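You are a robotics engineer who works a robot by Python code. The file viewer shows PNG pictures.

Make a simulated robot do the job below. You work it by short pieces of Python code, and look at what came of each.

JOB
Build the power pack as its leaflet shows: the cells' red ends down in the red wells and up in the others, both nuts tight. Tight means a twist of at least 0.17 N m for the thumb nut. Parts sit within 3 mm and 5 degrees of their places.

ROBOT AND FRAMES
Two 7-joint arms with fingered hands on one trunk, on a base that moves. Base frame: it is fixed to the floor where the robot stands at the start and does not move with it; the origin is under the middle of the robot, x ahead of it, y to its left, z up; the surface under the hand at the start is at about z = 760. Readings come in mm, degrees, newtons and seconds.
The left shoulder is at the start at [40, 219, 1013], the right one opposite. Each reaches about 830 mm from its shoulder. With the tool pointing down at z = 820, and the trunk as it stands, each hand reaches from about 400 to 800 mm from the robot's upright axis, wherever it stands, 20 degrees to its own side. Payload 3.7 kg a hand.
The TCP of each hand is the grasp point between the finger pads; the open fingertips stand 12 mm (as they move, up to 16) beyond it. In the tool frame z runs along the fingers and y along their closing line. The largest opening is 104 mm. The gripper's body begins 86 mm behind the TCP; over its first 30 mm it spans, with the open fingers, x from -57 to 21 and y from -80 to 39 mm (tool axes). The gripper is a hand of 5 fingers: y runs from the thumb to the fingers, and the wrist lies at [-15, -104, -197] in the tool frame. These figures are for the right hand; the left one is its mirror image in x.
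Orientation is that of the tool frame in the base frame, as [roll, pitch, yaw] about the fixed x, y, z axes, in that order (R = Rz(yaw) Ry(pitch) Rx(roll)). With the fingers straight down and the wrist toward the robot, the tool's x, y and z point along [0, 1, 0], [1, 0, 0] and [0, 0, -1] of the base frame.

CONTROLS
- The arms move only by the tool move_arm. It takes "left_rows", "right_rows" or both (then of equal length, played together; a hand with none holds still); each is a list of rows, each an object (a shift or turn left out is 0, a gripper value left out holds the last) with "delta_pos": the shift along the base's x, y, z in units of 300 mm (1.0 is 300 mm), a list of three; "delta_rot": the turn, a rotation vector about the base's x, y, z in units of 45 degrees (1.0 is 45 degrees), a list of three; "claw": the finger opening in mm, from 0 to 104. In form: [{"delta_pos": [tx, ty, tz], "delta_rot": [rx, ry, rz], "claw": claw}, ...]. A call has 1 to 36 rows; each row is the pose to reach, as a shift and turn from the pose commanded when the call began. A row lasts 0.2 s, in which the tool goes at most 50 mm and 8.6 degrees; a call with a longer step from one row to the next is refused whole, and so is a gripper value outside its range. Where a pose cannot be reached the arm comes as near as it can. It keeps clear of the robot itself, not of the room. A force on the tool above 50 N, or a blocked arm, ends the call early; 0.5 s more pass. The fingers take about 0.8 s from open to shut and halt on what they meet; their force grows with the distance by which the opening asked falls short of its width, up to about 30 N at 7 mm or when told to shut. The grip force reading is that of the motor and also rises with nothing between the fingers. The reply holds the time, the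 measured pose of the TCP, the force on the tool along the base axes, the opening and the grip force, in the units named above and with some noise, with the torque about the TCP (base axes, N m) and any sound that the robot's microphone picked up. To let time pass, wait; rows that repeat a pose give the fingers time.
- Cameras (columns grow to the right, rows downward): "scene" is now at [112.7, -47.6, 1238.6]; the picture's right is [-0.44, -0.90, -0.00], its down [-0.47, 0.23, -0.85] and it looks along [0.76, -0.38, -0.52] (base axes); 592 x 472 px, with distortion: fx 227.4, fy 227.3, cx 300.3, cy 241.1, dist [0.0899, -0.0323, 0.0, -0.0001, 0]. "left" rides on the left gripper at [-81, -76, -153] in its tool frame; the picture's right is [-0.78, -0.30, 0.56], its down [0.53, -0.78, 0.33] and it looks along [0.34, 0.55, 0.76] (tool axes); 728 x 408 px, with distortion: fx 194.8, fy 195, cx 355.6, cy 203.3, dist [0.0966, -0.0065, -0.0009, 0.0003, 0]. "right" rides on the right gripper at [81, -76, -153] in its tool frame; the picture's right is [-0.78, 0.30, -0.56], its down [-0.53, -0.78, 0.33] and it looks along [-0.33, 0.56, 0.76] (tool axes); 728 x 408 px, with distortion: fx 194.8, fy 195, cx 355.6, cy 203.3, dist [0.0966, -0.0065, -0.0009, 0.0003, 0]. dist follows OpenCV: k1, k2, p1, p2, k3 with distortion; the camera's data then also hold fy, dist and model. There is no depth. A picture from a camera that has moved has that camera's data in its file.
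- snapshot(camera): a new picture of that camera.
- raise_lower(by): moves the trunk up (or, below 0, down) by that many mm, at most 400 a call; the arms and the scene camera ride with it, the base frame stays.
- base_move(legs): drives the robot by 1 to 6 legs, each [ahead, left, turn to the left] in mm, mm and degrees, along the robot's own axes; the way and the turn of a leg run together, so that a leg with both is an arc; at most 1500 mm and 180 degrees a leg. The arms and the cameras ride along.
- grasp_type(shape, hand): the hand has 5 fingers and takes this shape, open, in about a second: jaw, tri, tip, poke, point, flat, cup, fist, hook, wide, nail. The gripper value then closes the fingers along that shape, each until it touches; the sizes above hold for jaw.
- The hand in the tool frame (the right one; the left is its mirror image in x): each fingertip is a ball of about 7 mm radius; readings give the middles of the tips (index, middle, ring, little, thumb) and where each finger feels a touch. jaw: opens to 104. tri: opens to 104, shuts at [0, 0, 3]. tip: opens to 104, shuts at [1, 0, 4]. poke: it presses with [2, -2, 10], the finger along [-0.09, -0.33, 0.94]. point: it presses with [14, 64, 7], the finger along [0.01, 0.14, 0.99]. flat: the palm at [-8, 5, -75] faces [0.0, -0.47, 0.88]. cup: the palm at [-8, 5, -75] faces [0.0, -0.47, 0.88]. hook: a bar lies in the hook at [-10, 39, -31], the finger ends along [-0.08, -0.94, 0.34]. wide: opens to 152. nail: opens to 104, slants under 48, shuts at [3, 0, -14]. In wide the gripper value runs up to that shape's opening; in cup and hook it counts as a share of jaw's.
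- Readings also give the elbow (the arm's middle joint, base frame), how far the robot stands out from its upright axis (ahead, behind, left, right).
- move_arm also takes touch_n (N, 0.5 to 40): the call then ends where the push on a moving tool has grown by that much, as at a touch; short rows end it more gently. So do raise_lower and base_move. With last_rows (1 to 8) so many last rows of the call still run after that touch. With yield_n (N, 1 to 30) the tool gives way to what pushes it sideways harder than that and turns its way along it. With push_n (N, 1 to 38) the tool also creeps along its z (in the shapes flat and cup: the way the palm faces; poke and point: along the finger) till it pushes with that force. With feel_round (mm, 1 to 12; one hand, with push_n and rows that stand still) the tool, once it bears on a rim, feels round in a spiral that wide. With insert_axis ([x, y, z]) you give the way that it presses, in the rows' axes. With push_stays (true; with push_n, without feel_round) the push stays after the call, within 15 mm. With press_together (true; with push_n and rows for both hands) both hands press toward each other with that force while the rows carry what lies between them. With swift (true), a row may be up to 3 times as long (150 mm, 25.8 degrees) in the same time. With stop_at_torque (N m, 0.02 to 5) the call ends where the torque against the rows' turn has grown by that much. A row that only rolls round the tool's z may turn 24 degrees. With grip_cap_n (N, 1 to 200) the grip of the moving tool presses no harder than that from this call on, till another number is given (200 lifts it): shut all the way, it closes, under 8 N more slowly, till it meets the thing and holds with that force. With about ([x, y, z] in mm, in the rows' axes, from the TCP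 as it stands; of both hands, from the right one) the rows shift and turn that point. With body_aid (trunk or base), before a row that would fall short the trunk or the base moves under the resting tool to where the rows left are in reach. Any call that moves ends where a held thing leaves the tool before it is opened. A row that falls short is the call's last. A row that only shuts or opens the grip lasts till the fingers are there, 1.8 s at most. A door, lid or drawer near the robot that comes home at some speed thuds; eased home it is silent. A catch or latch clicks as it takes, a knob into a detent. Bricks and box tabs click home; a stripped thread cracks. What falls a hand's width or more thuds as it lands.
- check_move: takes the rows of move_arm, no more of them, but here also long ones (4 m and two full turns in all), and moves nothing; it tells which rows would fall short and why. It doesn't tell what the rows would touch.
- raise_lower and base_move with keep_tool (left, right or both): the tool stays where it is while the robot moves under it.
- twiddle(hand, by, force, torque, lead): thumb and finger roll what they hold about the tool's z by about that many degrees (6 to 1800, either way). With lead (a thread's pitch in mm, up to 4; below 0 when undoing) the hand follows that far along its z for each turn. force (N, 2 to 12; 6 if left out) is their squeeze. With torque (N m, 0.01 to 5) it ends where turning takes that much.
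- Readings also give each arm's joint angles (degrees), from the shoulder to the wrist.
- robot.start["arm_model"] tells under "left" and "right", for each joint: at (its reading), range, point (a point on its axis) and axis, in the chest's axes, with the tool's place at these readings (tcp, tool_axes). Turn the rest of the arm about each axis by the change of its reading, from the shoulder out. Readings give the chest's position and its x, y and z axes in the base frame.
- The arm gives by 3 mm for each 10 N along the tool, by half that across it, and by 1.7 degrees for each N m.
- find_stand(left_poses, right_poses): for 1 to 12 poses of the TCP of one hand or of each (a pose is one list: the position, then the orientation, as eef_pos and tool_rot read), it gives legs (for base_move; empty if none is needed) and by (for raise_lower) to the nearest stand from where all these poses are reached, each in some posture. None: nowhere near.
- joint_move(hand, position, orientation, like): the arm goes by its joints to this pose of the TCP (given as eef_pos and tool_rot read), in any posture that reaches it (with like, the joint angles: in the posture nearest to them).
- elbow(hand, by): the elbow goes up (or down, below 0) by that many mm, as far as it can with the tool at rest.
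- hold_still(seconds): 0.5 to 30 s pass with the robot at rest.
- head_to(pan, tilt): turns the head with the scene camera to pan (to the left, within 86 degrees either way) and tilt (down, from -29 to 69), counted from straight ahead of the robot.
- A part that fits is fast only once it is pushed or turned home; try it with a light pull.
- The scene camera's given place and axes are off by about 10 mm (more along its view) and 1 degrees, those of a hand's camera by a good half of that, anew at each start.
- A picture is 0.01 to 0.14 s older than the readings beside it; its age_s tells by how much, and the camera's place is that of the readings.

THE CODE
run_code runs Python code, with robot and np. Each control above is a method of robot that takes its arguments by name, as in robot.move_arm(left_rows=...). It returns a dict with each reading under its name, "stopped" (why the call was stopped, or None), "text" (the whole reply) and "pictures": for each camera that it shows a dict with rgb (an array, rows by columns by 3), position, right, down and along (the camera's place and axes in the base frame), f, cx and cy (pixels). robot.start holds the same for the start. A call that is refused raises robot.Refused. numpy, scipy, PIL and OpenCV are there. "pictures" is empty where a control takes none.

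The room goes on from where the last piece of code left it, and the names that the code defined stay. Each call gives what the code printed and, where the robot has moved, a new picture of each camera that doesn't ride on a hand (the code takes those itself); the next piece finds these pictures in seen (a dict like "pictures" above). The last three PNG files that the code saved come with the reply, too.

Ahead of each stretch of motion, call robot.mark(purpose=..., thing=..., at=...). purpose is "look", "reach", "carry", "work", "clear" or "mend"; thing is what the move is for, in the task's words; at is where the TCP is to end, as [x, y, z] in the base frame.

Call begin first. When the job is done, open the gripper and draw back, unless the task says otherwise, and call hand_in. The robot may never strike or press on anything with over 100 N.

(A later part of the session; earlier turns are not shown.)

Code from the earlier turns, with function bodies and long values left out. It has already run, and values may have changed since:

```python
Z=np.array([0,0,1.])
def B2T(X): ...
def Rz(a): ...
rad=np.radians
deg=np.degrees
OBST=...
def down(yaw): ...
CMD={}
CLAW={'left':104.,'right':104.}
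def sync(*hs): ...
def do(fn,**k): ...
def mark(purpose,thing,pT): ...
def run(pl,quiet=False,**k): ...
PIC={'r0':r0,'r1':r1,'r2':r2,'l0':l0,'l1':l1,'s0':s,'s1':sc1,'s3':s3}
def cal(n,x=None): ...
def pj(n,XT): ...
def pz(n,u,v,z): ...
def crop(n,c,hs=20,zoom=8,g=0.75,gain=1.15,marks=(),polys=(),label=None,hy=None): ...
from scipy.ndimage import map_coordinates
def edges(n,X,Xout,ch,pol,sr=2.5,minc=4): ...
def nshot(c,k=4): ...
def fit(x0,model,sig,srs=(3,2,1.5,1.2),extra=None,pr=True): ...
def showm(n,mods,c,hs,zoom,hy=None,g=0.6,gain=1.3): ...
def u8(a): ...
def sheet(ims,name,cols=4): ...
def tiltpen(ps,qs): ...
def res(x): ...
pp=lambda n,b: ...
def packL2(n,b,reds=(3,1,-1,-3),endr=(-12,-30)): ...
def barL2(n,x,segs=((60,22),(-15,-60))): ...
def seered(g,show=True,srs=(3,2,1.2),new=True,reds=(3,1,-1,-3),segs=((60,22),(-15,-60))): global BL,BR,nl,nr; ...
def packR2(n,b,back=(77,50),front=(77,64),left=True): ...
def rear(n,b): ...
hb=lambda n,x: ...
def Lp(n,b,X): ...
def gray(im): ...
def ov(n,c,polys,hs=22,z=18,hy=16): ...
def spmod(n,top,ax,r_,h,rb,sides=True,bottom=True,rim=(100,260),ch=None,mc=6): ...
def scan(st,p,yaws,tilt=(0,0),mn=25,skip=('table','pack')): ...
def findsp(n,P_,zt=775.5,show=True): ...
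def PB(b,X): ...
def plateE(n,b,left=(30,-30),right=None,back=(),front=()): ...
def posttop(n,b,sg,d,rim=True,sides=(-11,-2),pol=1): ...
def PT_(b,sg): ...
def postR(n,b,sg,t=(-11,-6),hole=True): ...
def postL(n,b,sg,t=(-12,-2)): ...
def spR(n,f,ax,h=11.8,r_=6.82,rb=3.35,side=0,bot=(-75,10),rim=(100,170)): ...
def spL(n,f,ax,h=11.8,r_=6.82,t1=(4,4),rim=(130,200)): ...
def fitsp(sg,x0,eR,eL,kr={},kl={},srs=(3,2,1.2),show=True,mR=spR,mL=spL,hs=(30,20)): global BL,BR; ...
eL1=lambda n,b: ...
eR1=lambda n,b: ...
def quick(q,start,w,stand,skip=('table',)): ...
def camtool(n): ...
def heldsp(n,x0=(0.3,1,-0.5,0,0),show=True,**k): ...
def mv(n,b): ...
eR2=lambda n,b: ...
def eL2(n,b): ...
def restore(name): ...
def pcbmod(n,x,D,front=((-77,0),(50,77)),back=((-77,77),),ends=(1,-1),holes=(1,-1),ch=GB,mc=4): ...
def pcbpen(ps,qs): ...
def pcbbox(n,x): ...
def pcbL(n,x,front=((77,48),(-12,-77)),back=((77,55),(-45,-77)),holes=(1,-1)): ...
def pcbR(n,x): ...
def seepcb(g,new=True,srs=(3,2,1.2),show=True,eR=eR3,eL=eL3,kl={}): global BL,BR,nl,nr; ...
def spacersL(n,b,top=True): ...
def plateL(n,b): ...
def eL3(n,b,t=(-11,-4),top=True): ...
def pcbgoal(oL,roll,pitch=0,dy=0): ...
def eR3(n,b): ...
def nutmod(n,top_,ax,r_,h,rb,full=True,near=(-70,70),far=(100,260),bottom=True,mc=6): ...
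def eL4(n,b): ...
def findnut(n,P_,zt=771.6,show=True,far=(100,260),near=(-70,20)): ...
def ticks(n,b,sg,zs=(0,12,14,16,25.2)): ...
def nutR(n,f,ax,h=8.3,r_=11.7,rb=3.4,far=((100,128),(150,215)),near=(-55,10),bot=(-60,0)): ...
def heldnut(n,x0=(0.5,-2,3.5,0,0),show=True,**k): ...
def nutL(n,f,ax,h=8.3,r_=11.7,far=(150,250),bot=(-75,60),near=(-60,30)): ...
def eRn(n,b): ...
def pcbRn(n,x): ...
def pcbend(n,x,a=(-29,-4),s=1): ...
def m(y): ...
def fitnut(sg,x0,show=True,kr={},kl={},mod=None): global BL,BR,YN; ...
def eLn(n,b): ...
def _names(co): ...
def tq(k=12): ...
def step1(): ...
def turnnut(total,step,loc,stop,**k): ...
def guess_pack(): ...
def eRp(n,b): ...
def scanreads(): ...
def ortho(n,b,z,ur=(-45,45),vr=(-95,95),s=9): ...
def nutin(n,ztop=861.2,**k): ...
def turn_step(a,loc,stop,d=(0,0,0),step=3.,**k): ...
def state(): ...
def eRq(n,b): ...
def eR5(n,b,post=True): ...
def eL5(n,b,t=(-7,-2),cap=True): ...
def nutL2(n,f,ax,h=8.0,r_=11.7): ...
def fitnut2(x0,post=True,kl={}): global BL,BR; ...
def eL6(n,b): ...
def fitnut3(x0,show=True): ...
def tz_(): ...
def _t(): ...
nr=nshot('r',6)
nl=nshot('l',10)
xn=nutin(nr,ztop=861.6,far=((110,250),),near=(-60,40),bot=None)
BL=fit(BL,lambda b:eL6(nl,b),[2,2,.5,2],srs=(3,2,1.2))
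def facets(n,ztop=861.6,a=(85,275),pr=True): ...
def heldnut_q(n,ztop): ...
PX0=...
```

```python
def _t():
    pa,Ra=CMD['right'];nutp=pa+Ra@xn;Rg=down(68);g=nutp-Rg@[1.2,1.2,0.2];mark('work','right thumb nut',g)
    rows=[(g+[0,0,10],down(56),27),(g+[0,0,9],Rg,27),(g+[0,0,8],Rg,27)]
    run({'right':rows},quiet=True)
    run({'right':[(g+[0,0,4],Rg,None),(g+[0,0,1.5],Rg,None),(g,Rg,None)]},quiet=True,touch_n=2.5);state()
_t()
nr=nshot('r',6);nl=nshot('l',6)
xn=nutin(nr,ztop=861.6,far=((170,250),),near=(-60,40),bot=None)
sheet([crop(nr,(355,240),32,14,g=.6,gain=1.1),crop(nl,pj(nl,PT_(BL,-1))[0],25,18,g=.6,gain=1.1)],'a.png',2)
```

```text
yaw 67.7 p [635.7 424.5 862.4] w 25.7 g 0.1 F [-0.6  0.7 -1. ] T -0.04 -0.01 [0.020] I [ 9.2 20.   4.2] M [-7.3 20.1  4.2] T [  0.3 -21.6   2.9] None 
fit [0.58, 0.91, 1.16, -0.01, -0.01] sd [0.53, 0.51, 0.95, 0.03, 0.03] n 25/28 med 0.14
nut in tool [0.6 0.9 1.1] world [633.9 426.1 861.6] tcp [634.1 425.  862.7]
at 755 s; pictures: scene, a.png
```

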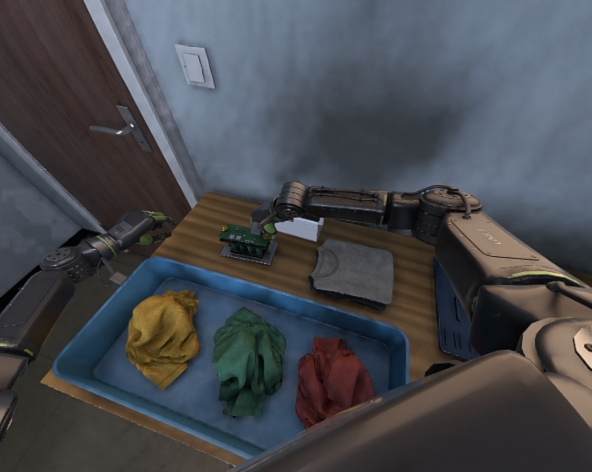

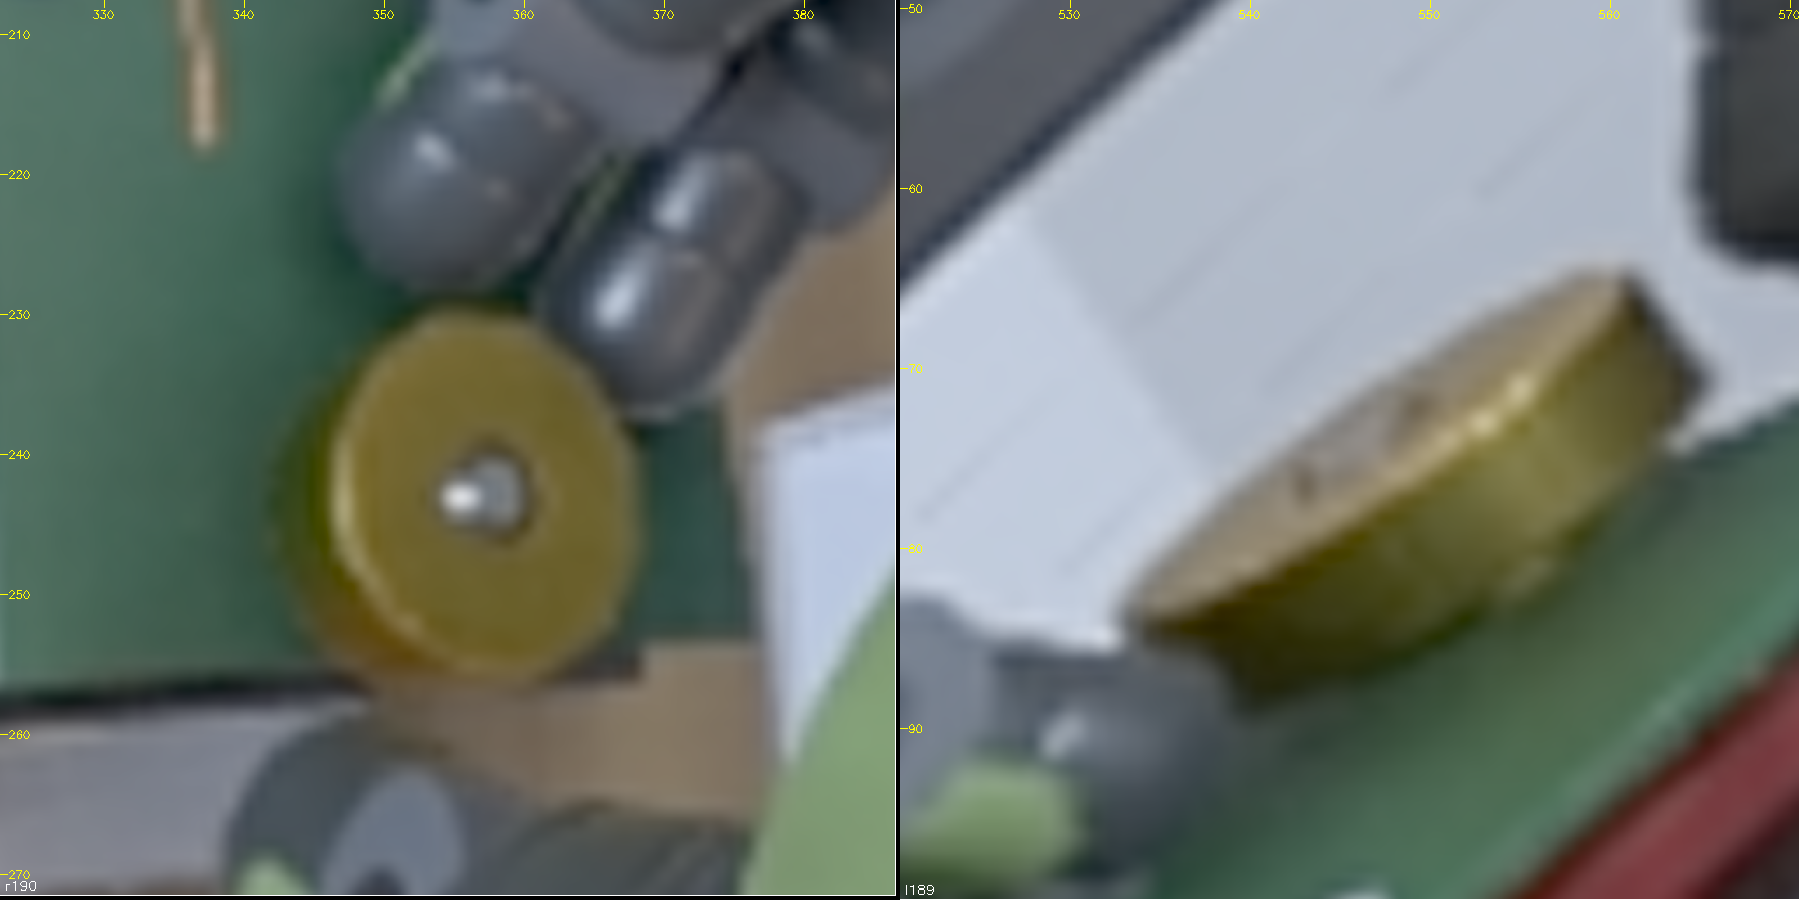

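```python
facets(nr)
def _t():
    pa,Ra=CMD['right'];g=pa+Ra@[-1.0,0.2,1.2]
    run({'right':[(g,Ra,None),(g,Ra,0),(g,Ra,0),(g,Ra,0)]},quiet=True,grip_cap_n=10);F,T=state()
    if np.linalg.norm(F[:2])>5.5: return
    for a,cap,d_ in ((12,11,(-0.8,0,0)),(8,15,(0,0,0)),(6,19,(0,0,0))):
        Tz,F=tz_();r=turn_step(a,(0.8,1.2,0),max(0.08,0.26-Tz),d=d_,step=2.7,grip_cap_n=cap);Tz,F=tz_()
        if r['stopped'] or Tz>0.21 or abs(r['right_fingertips'][4][0])>4 or np.linalg.norm(F[:2])>6: break
_t()
nr=nshot('r',6);nl=nshot('l',6)
xn=nutin(nr,ztop=861.6,far=((170,250),),near=(-60,40),bot=None)
sheet([crop(nr,(355,245),32,14,g=.6,gain=1.1),crop(nl,pj(nl,PT_(BL,-1))[0],25,18,g=.6,gain=1.1)],'a.png',2)
```

```text
r190 corner at 16.1 amp 0.15 rms 0.09
yaw 67.6 p [636.3 425.  862.6] w 1.5 g 9.9 F [-1.3 -1.4 -6.1] T -0.10 0.05 [0.030] I [10.1  9.2  4.7] M [-7.5  9.2  3.8] T [  0.8 -12.    3.8] [[8.1, 9.9, 9.3], [-6.1, 8.2, 5.5], None, None, [-0.4, -9.7, 4.7]] 
yaw 56.2 p [634.8 426.2 862.2] w 1.8 g 11.0 F [ 2.9  0.2 -3.2] T -0.05 -0.02 [-0.100] I [9.  7.5 3.8] M [-8.7  9.4  3.7] T [ -2.7 -12.7   3.4] [[7.1, 6.3, 4.0], [-9.4, 8.0, 6.5], None, None, [-2.2, -10.3, 2.8]] 
yaw 47.8 p [637.2 424.2 864. ] w 0.0 g 11.7 F [ -2.9  -6.  -15.4] T -0.42 -0.16 [0.058] I [10.9  9.2  5. ] M [-8.6  8.9  3.9] T [ -0.2 -10.3   4.2] None 
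fit [0.4, 1.38, 3.58, -0.03, -0.03] sd [0.74, 0.57, 0.97, 0.08, 0.06] n 11/28 med 0.22
nut in tool [0.3 1.5 3.7] world [635.4 426.9 861.6] tcp [634.7 425.5 865.3]
at 759 s; pictures: scene, a.png
```

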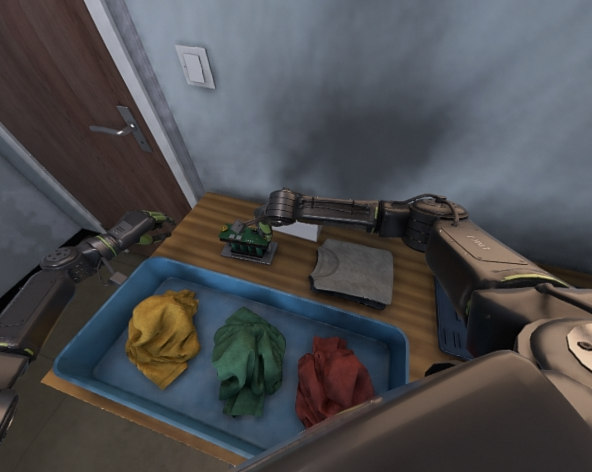

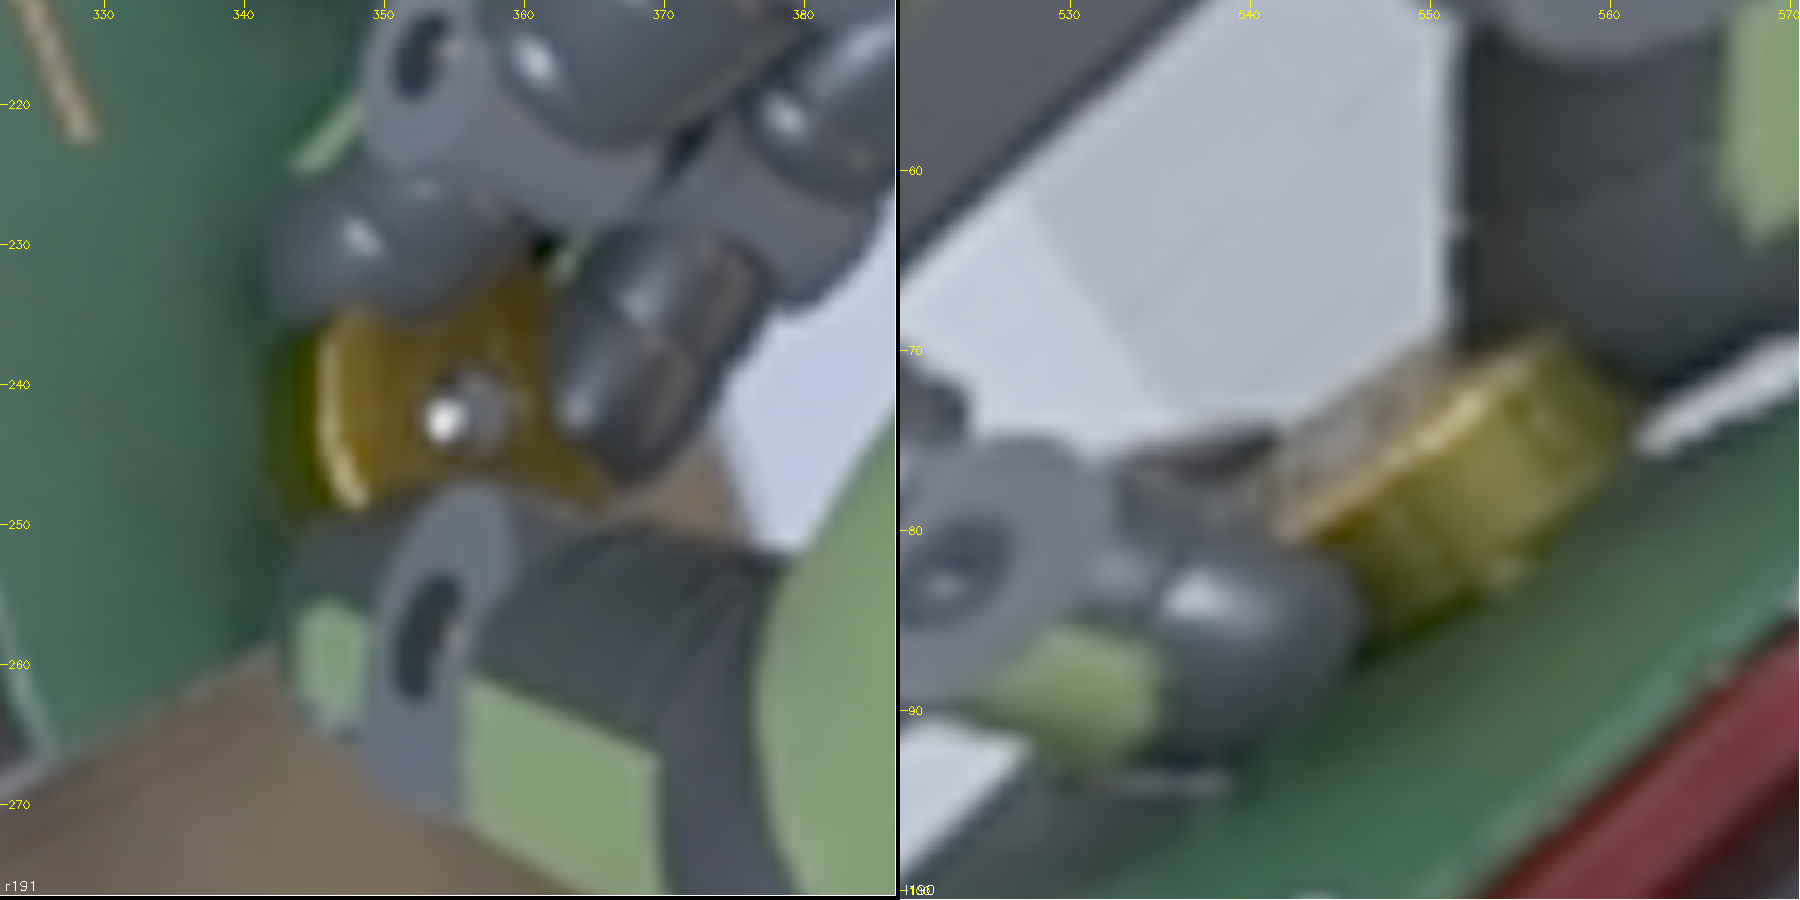

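```python
def _t():
    pa,Ra=CMD['right'];print(pa);mark('mend','right thumb nut',pa)
    run({'right':[(pa+[0,0,2.5],Ra,27),(pa+[0,0,3],Ra,27),(pa+[0,0,9],down(44),28),(pa+[0,0,17],down(38),30)]},quiet=True,grip_cap_n=12);state()
    do('grasp_type',shape='tip',hand='right');CLAW['right']=104.
    g=pa+[0.5,0,0];Rg=down(38)
    run({'right':[(g+[0,0,16],Rg,75),(g+[0,0,15],Rg,48),(g+[0,0,14],Rg,30),(g+[0,0,13],Rg,30),(g+[0,0,10],Rg,30)]},quiet=True);state()
_t()
nr=nshot('r',10);nl=nshot('l',8)
xn=nutin(nr,ztop=861.6,far=((110,250),),near=(-60,40),bot=None)
BL=fit(BL,lambda b:eL6(nl,b),[2,2,.5,2],srs=(3,2,1.2));yn=fitnut3([0,0,-7.3,0,0]);PX0[nr]=tuple(pj(nr,camtool(nr)[0]+camtool(nr)[1]@xn)[0]);facets(nr)
```

```text
[634.9 425.5 861.4]
yaw 37.5 p [636.9 424.8 878.9] w 29.5 g 0.1 F [-1.1  0.  -0.8] T -0.00 0.01 [-0.000] I [ 7.8 21.9  5.3] M [-8.6 21.9  4. ] T [  0.2 -22.7   2.9] None 
yaw 37.5 p [638.1 425.5 872.2] w 31.9 g 6.8 F [ 0.1  0.  -0.3] T -0.01 0.02 [-0.000] I [-0.4 20.9  4.3] M [ -9.7  -3.6 -46.8] T [ -0.1 -22.8   3.1] None 
fit [1.62, 0.18, 9.38, 0.02, 0.0] sd [0.53, 0.53, 0.96, 0.04, 0.03] n 20/28 med 0.17
nut in tool [1.7 0.1 9.2] world [636.2 426.3 861.6] tcp [637.3 424.9 870.8]
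fit [631.64, 495.0, 7.0, -2.11] sd [0.64, 0.29, 0.19, 0.26] n 121/158 med 0.17
fit [-0.14, -0.38, -7.37, -0.01, -0.0] sd [0.57, 0.49, 0.22, 0.01, 0.02] n 43/52 med 0.22
r192 corner at 1.3 amp 0.03 rms 0.05
at 763 s; pictures: scene, a.png
```

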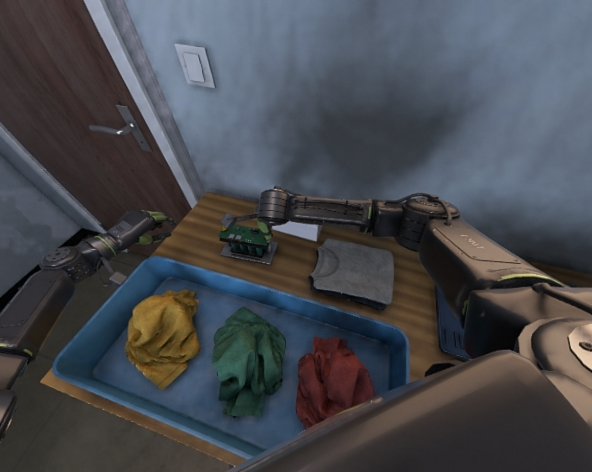

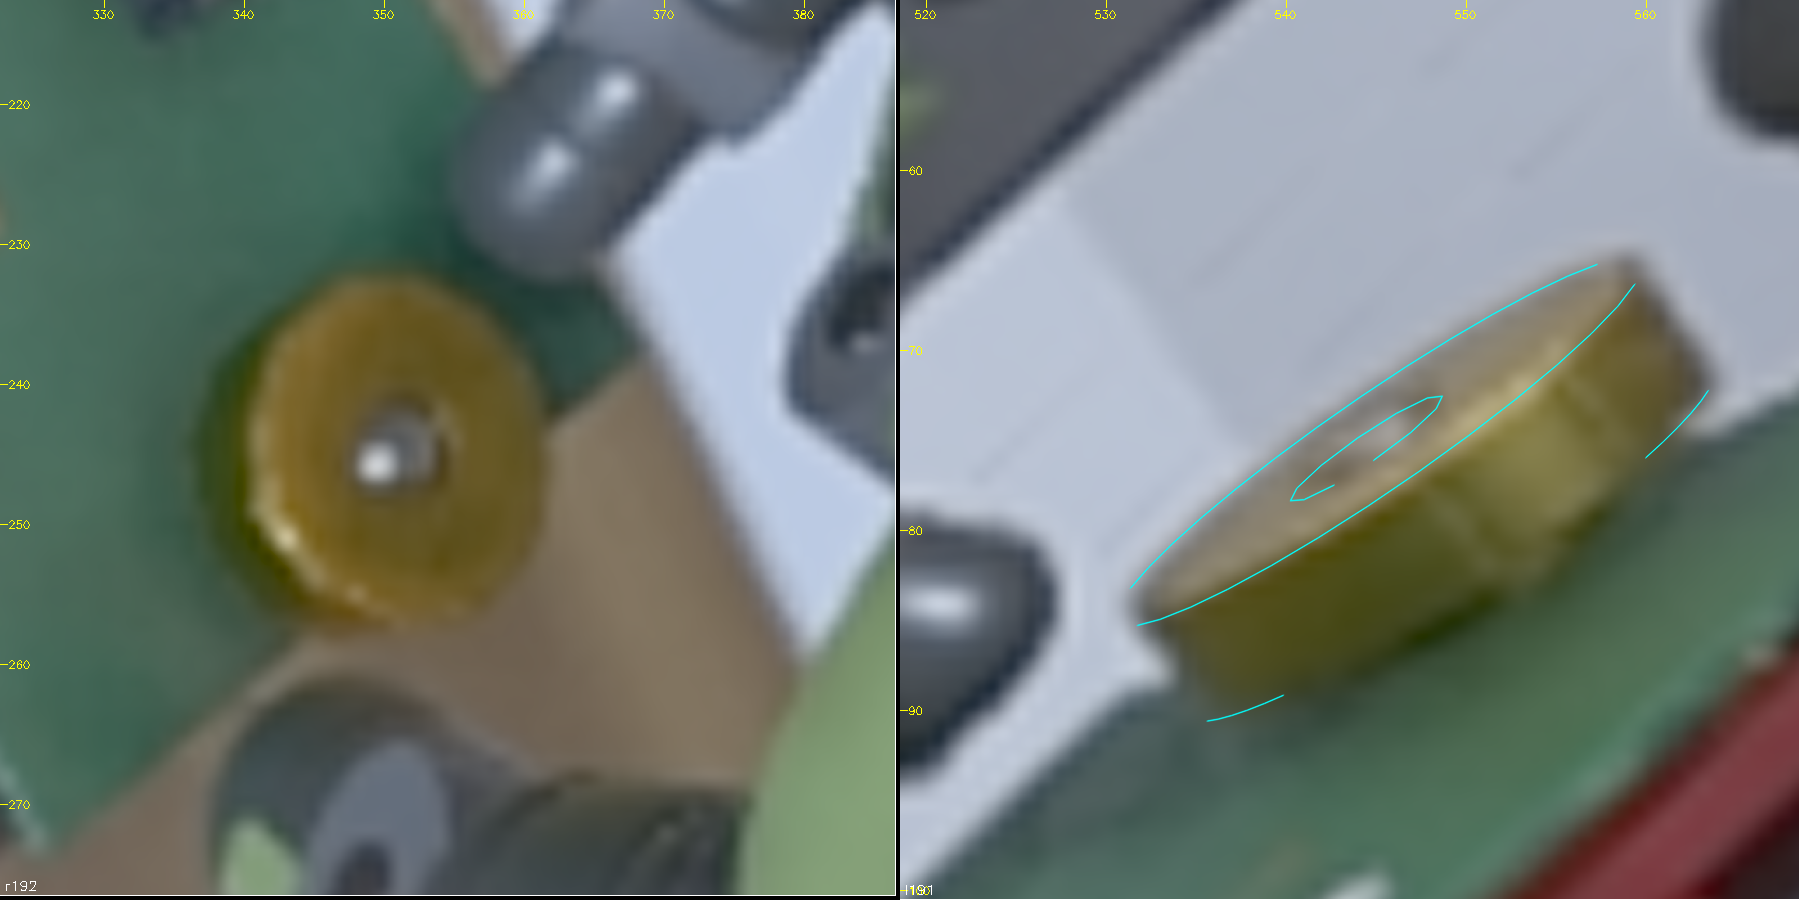

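```python
def _t():
    pa,Ra=CMD['right'];g=pa+Ra@[-0.2,0.8,8.2];mark('work','right thumb nut',g)
    run({'right':[(g+[0,0,4],Ra,None),(g+[0,0,1],Ra,None),(g,Ra,None)]},quiet=True,touch_n=2.5,grip_cap_n=200);state()
_t()
nr=nshot('r',6);xn=nutin(nr,ztop=861.6,far=((150,250),),near=(-60,40),bot=None)
if abs(xn[0]-1.8)<1.5 and abs(xn[1]+0.6)<1.8:
    r=do('twiddle',hand='right',by=270,force=10,torque=0.2,lead=0.1)
    print(r['stopped'],[l for l in r['text'].split('\n') if not l.startswith(('left','right','chest','trunk','robot','stands','head'))])
    sync('right');state()
nr=nshot('r',10);nl=nshot('l',8)
xn=nutin(nr,ztop=861.6,far=((110,250),),near=(-60,40),bot=None)
BL=fit(BL,lambda b:eL6(nl,b),[2,2,.5,2],srs=(3,2,1.2));yn=fitnut3([0,0,-7.3,0,0]);PX0[nr]=tuple(pj(nr,camtool(nr)[0]+camtool(nr)[1]@xn)[0]);facets(nr)
```

```text
yaw 37.5 p [637.9 425.5 863.1] w 31.5 g 0.1 F [ 0.6 -0.1 -0.4] T -0.03 -0.02 [-0.010] I [-0.3 22.   4.5] M [ -9.2  -2.4 -46.7] T [ -0.1 -22.8   3.1] None 
fit [2.39, 0.2, 1.78, 0.02, 0.0] sd [0.56, 0.55, 0.97, 0.05, 0.03] n 16/28 med 0.09
nut in tool [2.5 0.1 1.6] world [635.9 426.7 861.6] tcp [637.4 424.6 863.2]
the jaws are shut, and hold nothing ['time_s: 779.9', 'fingers rolled: 68.0', 'strokes: 3', 'stopped: the jaws are shut, and hold nothing']
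yaw 37.8 p [638.  425.3 863.5] w 0.2 g 9.8 F [-0.7  0.8 -0. ] T -0.01 -0.02 [0.010] I [ 3.2 -3.6  2.3] M [ -9.   -2.8 -56.9] T [-6.8 -4.6  1.2] None the jaws are shut, and hold nothing
fit [-1.93, -1.47, 1.55, -0.0, -0.02] sd [0.63, 0.58, 0.97, 0.07, 0.06] n 13/28 med 0.24
nut in tool [-2.  -1.4  1.6] world [637.8 422.9 861.6] tcp [637.8 425.3 863.2]
fit [633.03, 496.86, 6.57, -3.57] sd [1.19, 0.5, 0.43, 0.4] n 67/158 med 0.34
fit [-0.21, -0.18, -10.68, -0.02, 0.07] sd [0.68, 0.67, 0.42, 0.04, 0.03] n 12/52 med 0.41
r194 corner at 1.4 amp 0.12 rms 0.35
at 780 s; pictures: scene, a.png
```

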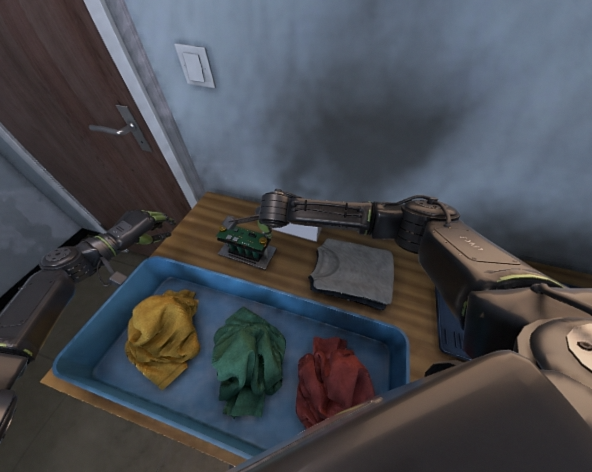

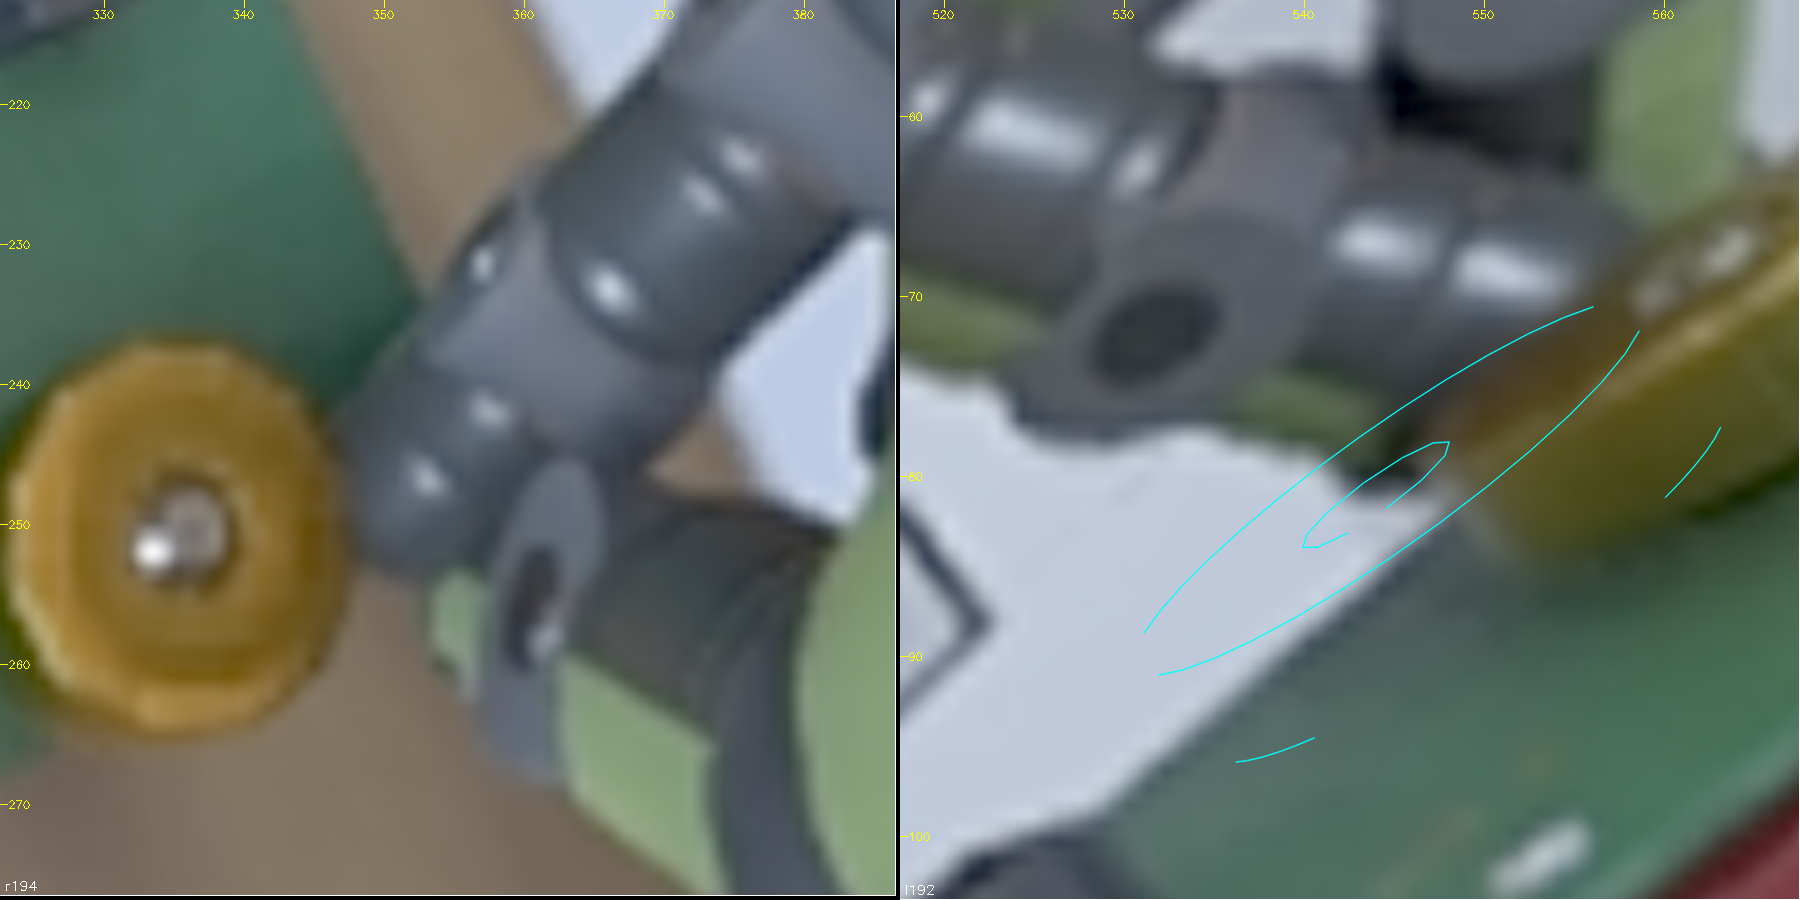

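```python
b_=np.ravel(pz(nr,336,250.5,861.6));print(b_)
sheet([crop(nr,(320,200),110,4,g=.6,gain=1.1),crop(nl,(520,135),110,4,g=.6,gain=1.1)],'b.png',2)
best_=None
for yw in np.arange(-8,6,2.):
    c0=b_[:2]-(Rz(rad(yw))@[-0.7,-69.8,0])[:2]
    f=lambda b:eR5(nr,b,False)+nutR(nr,PT_(b,-1)-[0,0,7.4],Z,far=((100,140),(215,260)),near=(-60,60),bot=None)
    bb=fit([c0[0],c0[1],yw,0],f,[2,2,2,1],srs=(5,3,1.5),pr=False);sc_=sum((edges(n_,X,Xo,ch,pol,1.2,mc)[2]>0).sum() for n_,X,Xo,ch,pol,mc in f(bb))
    print(yw,bb,sc_)
    if best_ is None or sc_>best_[0]: best_=(sc_,bb)
BR=best_[1];BL=fit(BR+[2.5,-1,0,-2],lambda b:eL6(nl,b),[3,3,1,2],srs=(5,3,1.5))
sheet([showm(nr,f(BR),(320,200),110,4,g=.6,gain=1.1),showm(nl,eL6(nl,BL),(520,135),110,4,g=.6,gain=1.1)],'a.png',2)
```

```text
[615.7 430.1 861.6]
-8.0 [619.8 499.5  -2.2  -1.4] 62
-6.0 [618.2 500.   -1.2  -0.5] 83
-4.0 [618.  500.1  -1.   -0.2] 85
-2.0 [617.9 500.2  -1.   -0. ] 86
0.0 [617.8 500.2  -1.    0.1] 86
2.0 [617.7 500.2  -1.    0.1] 86
4.0 [617.6 500.2  -0.9   0.3] 84
fit [620.35, 497.78, -0.82, -2.03] sd [0.58, 0.26, 0.2, 0.23] n 117/158 med 0.15
at 780 s; pictures: b.png, a.png
```

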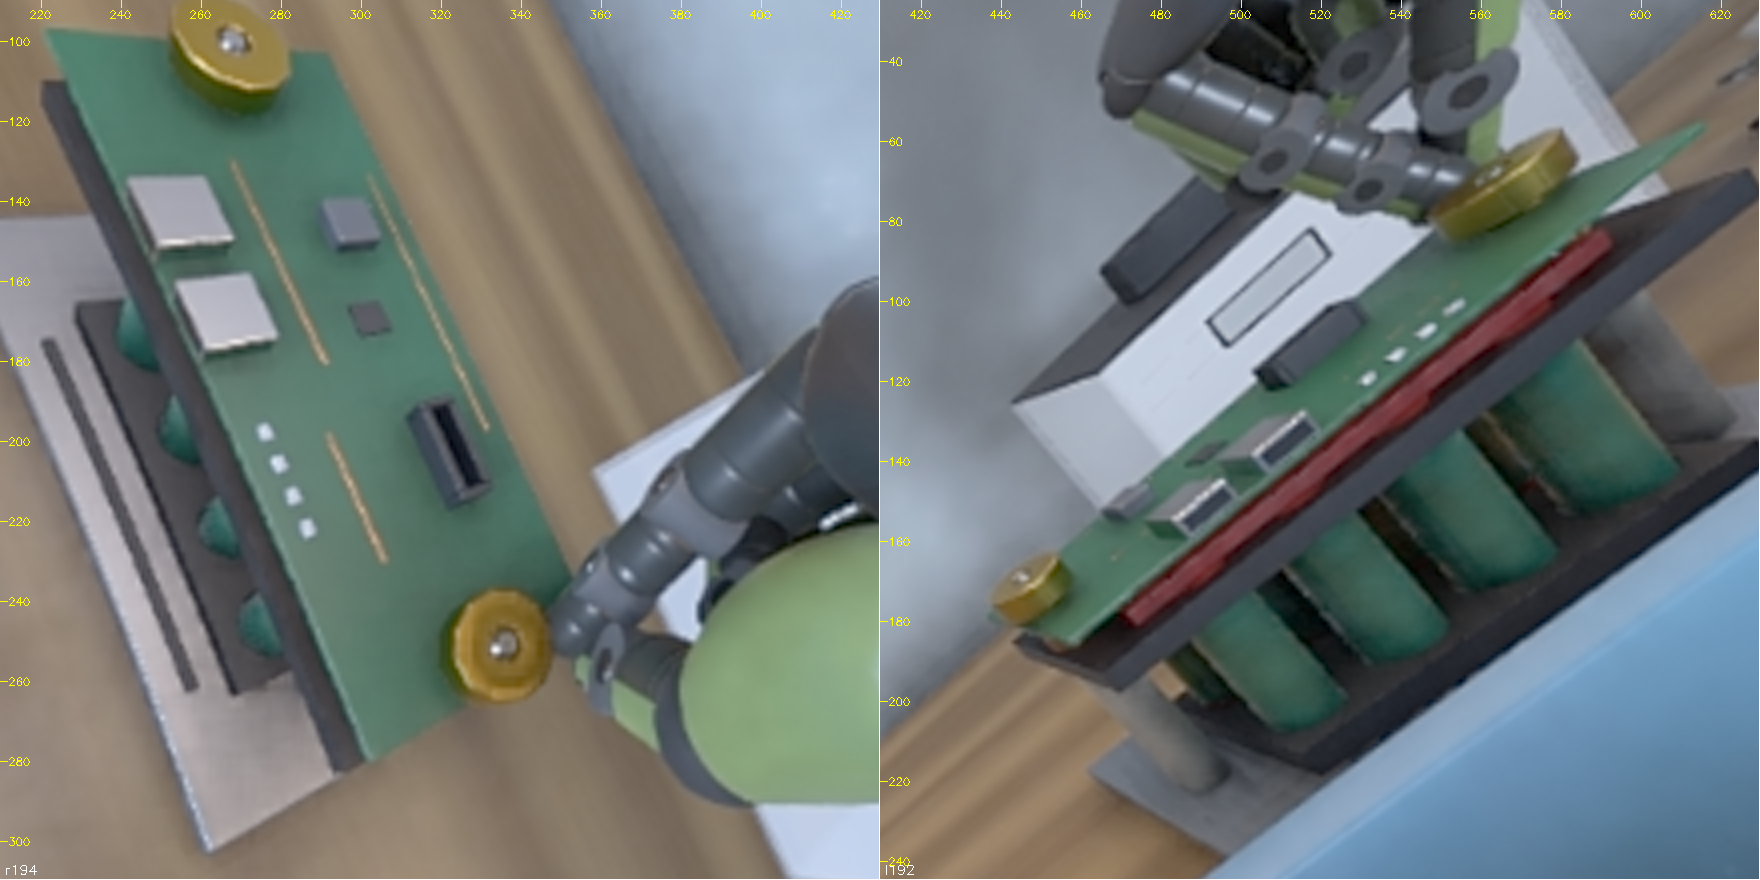

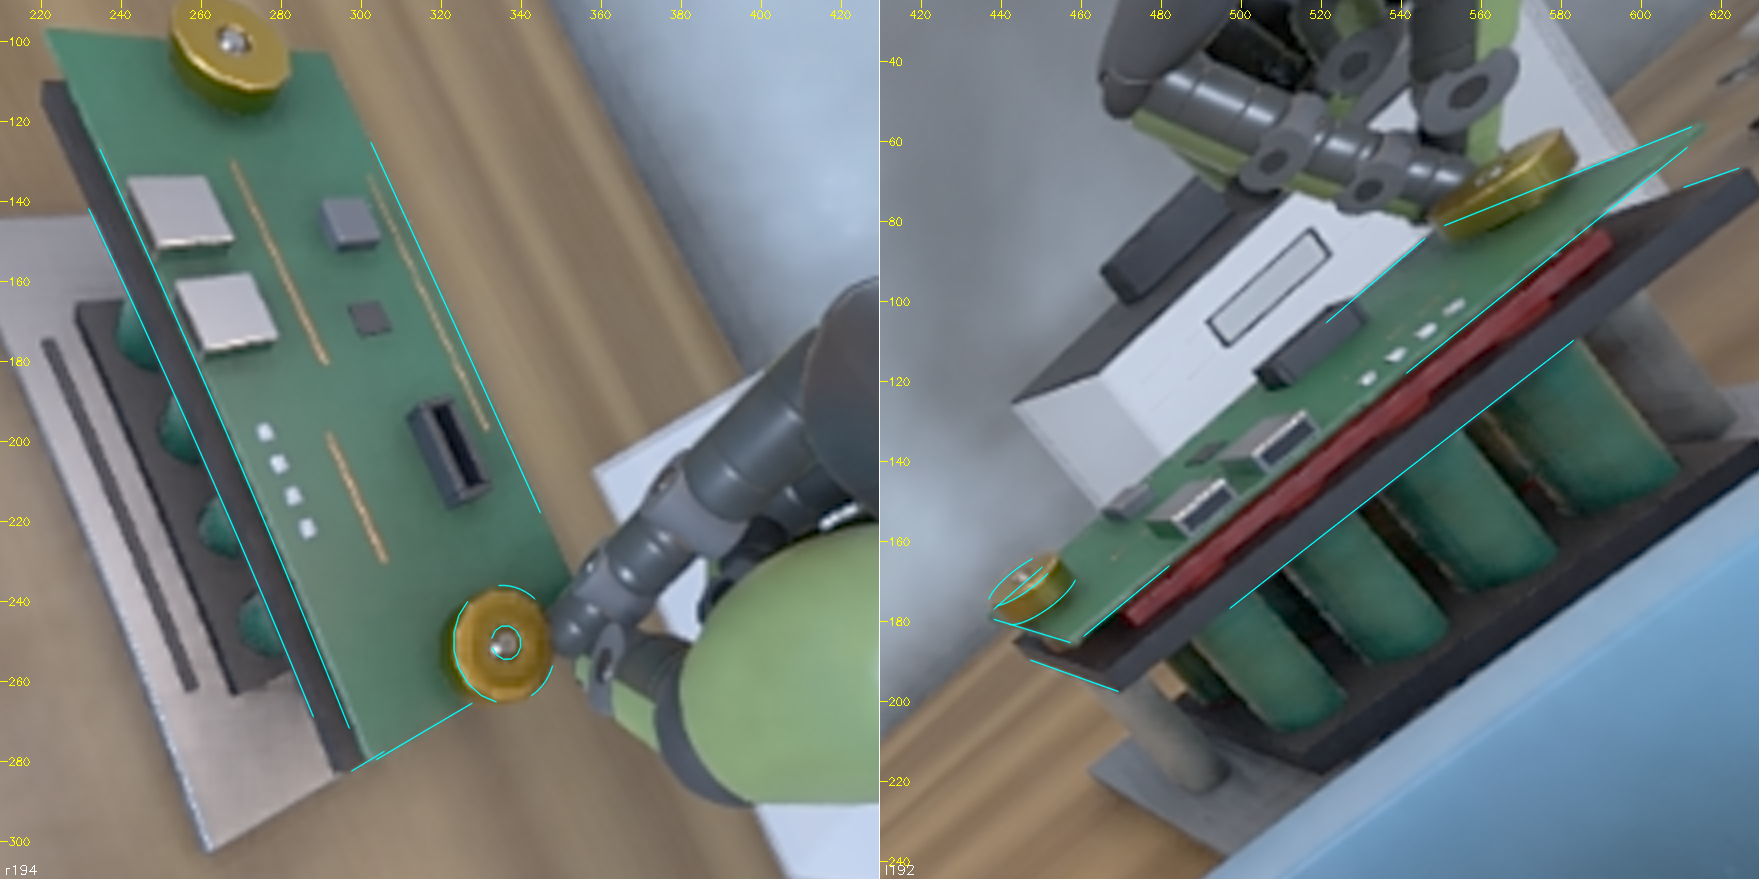

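```python
OBST['pack']=([580,410,700],[660,590,862])
def _t():
    pa,Ra=CMD['right'];pc_=camtool(nr)[0];nutp=np.array([615.8,430.1,861.6])+(pa-pc_);Rg=down(62);g=nutp-Rg@[1.8,0.6,1.7];print(g)
    mark('mend','right thumb nut',g)
    run({'right':[(pa+[1,-1,7],Ra,4),(pa+[1,-1,18],down(42),14)]},quiet=True,grip_cap_n=7)
    do('grasp_type',shape='tri',hand='right');CLAW['right']=104.
    run({'right':[(pa+(g-pa)*0.35+[0,0,18],down(48),80),(pa+(g-pa)*0.75+[0,0,17],down(55),55),(g+[0,0,15],Rg,32),(g+[0,0,14],Rg,28),(g+[0,0,13],Rg,28),(g+[0,0,9],Rg,28)]},quiet=True);state()
_t()
nr=nshot('r',10);nl=nshot('l',8)
xn=nutin(nr,ztop=861.6,far=((110,250),),near=(-60,40),bot=None)
BL=fit(BL,lambda b:eL6(nl,b),[2,2,.5,2],srs=(3,2,1.2));yn=fitnut3([0,0,-7.3,0,0]);PX0[nr]=tuple(pj(nr,camtool(nr)[0]+camtool(nr)[1]@xn)[0]);facets(nr)
```

```text
[617.4 428.7 863.6]
yaw 61.7 p [617.7 427.3 873.2] w 29.4 g 0.6 F [ 0.3 -0.3  0.1] T 0.01 -0.00 [0.030] I [ 9.5 20.9  3.8] M [-8.6 21.3  4. ] T [ -0.4 -22.7   2.7] None 
fit [2.12, 0.11, 10.7, 0.04, -0.01] sd [0.5, 0.49, 0.95, 0.03, 0.03] n 24/28 med 0.1
nut in tool [ 2.3 -0.1 10.3] world [615.3 428.4 861.6] tcp [617.4 427.3 871.9]
fit [620.58, 497.8, -0.75, -1.99] sd [0.56, 0.25, 0.19, 0.22] n 109/158 med 0.16
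fit [-0.23, -0.5, -7.46, -0.02, -0.01] sd [0.55, 0.49, 0.22, 0.01, 0.01] n 46/52 med 0.22
r195 corner at 18.3 amp 0.06 rms 0.06
at 783 s; pictures: scene, a.png
```

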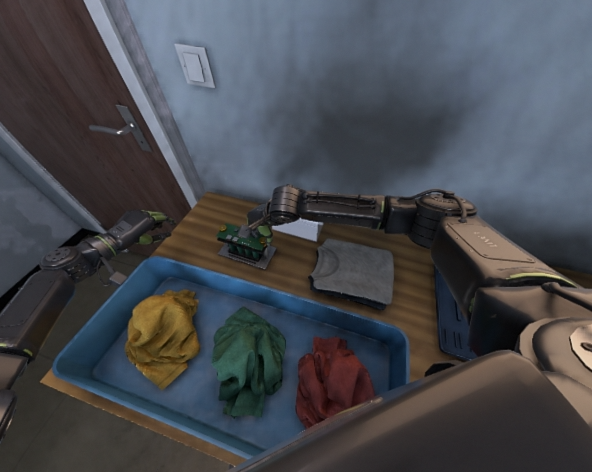

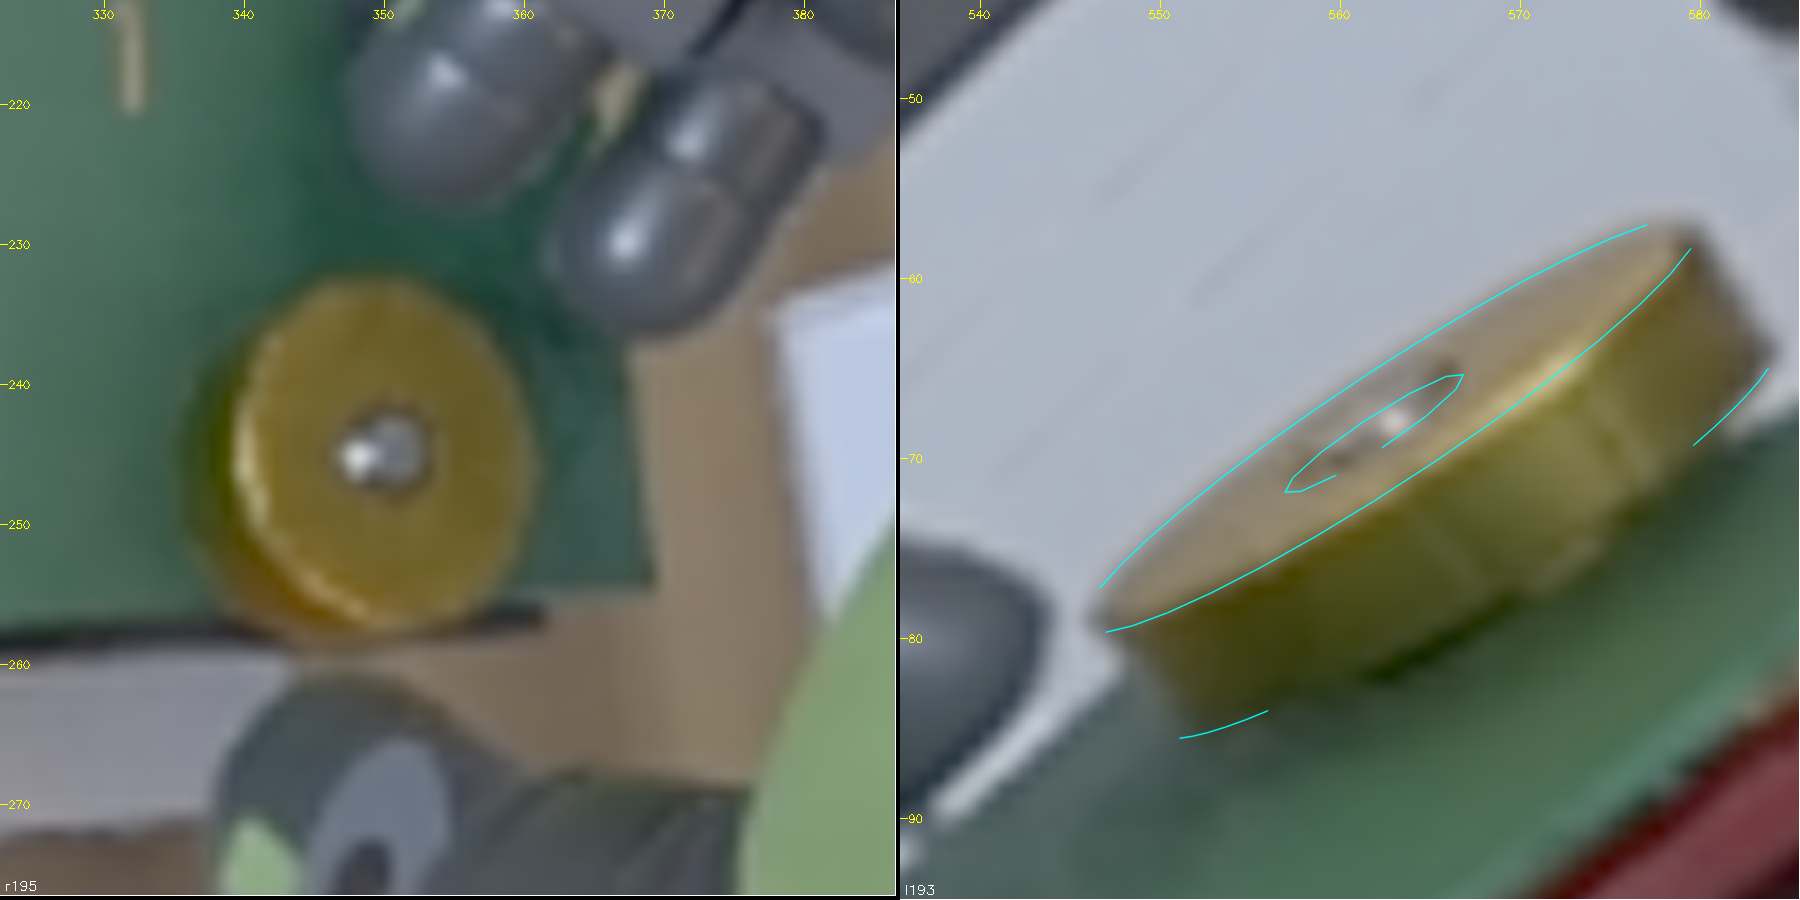

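```python
def _t():
    pa,Ra=CMD['right'];g=pa+Ra@[0.6,-0.5,9.0];mark('work','right thumb nut',g)
    run({'right':[(g+[0,0,4],Ra,None),(g+[0,0,1],Ra,None),(g,Ra,None)]},quiet=True,touch_n=2.5);state()
_t()
nr=nshot('r',6);xn=nutin(nr,ztop=861.6,far=((170,250),),near=(-60,40),bot=None)
if abs(xn[0]-1.5)<1.4 and abs(xn[1]-0.4)<1.3 and 0.5<xn[2]<2.8:
    pa,Ra=CMD['right'];run({'right':[(pa,Ra,23),(pa,Ra,0),(pa,Ra,0)]},quiet=True,grip_cap_n=7);state()
    nr=nshot('r',6);xn=nutin(nr,ztop=861.6,far=((170,250),),near=(-60,40),bot=None)
nl=nshot('l',6)
sheet([crop(nr,(355,245),32,14,g=.6,gain=1.1),crop(nl,pj(nl,PT_(BL,-1))[0],25,18,g=.6,gain=1.1)],'a.png',2)
```

```text
yaw 62.1 p [616.2 427.8 863.7] w 27.6 g 0.0 F [-1.3 -0.3 -0.3] T -0.00 0.02 [0.000] I [ 9.5 20.9  3.8] M [-8.6 21.3  4. ] T [ -0.1 -22.1   3.5] None 
fit [0.67, 1.15, 1.93, 0.02, -0.01] sd [0.52, 0.52, 0.95, 0.03, 0.03] n 24/28 med 0.15
nut in tool [0.7 1.1 1.9] world [615.3 429.8 861.6] tcp [615.4 428.4 863.5]
yaw 62.2 p [615.9 427.6 864. ] w 20.3 g 6.8 F [-0.1 -0.9 -0.3] T -0.03 -0.02 [0.010] I [ 8.3 16.1  4.3] M [-10.1  15.8   2.9] T [  0.5 -16.5   2.1] [[5.9, 11.3, 3.8], [-6.6, 9.8, 2.6], None, None, [0.1, -9.7, 1.6]] 
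fit [0.69, 1.26, 2.21, -0.01, -0.06] sd [0.55, 0.54, 0.96, 0.04, 0.04] n 24/28 med 0.2
nut in tool [0.7 1.2 2.2] world [615.  429.6 861.6] tcp [615.1 428.2 863.8]
at 786 s; pictures: scene, a.png
```

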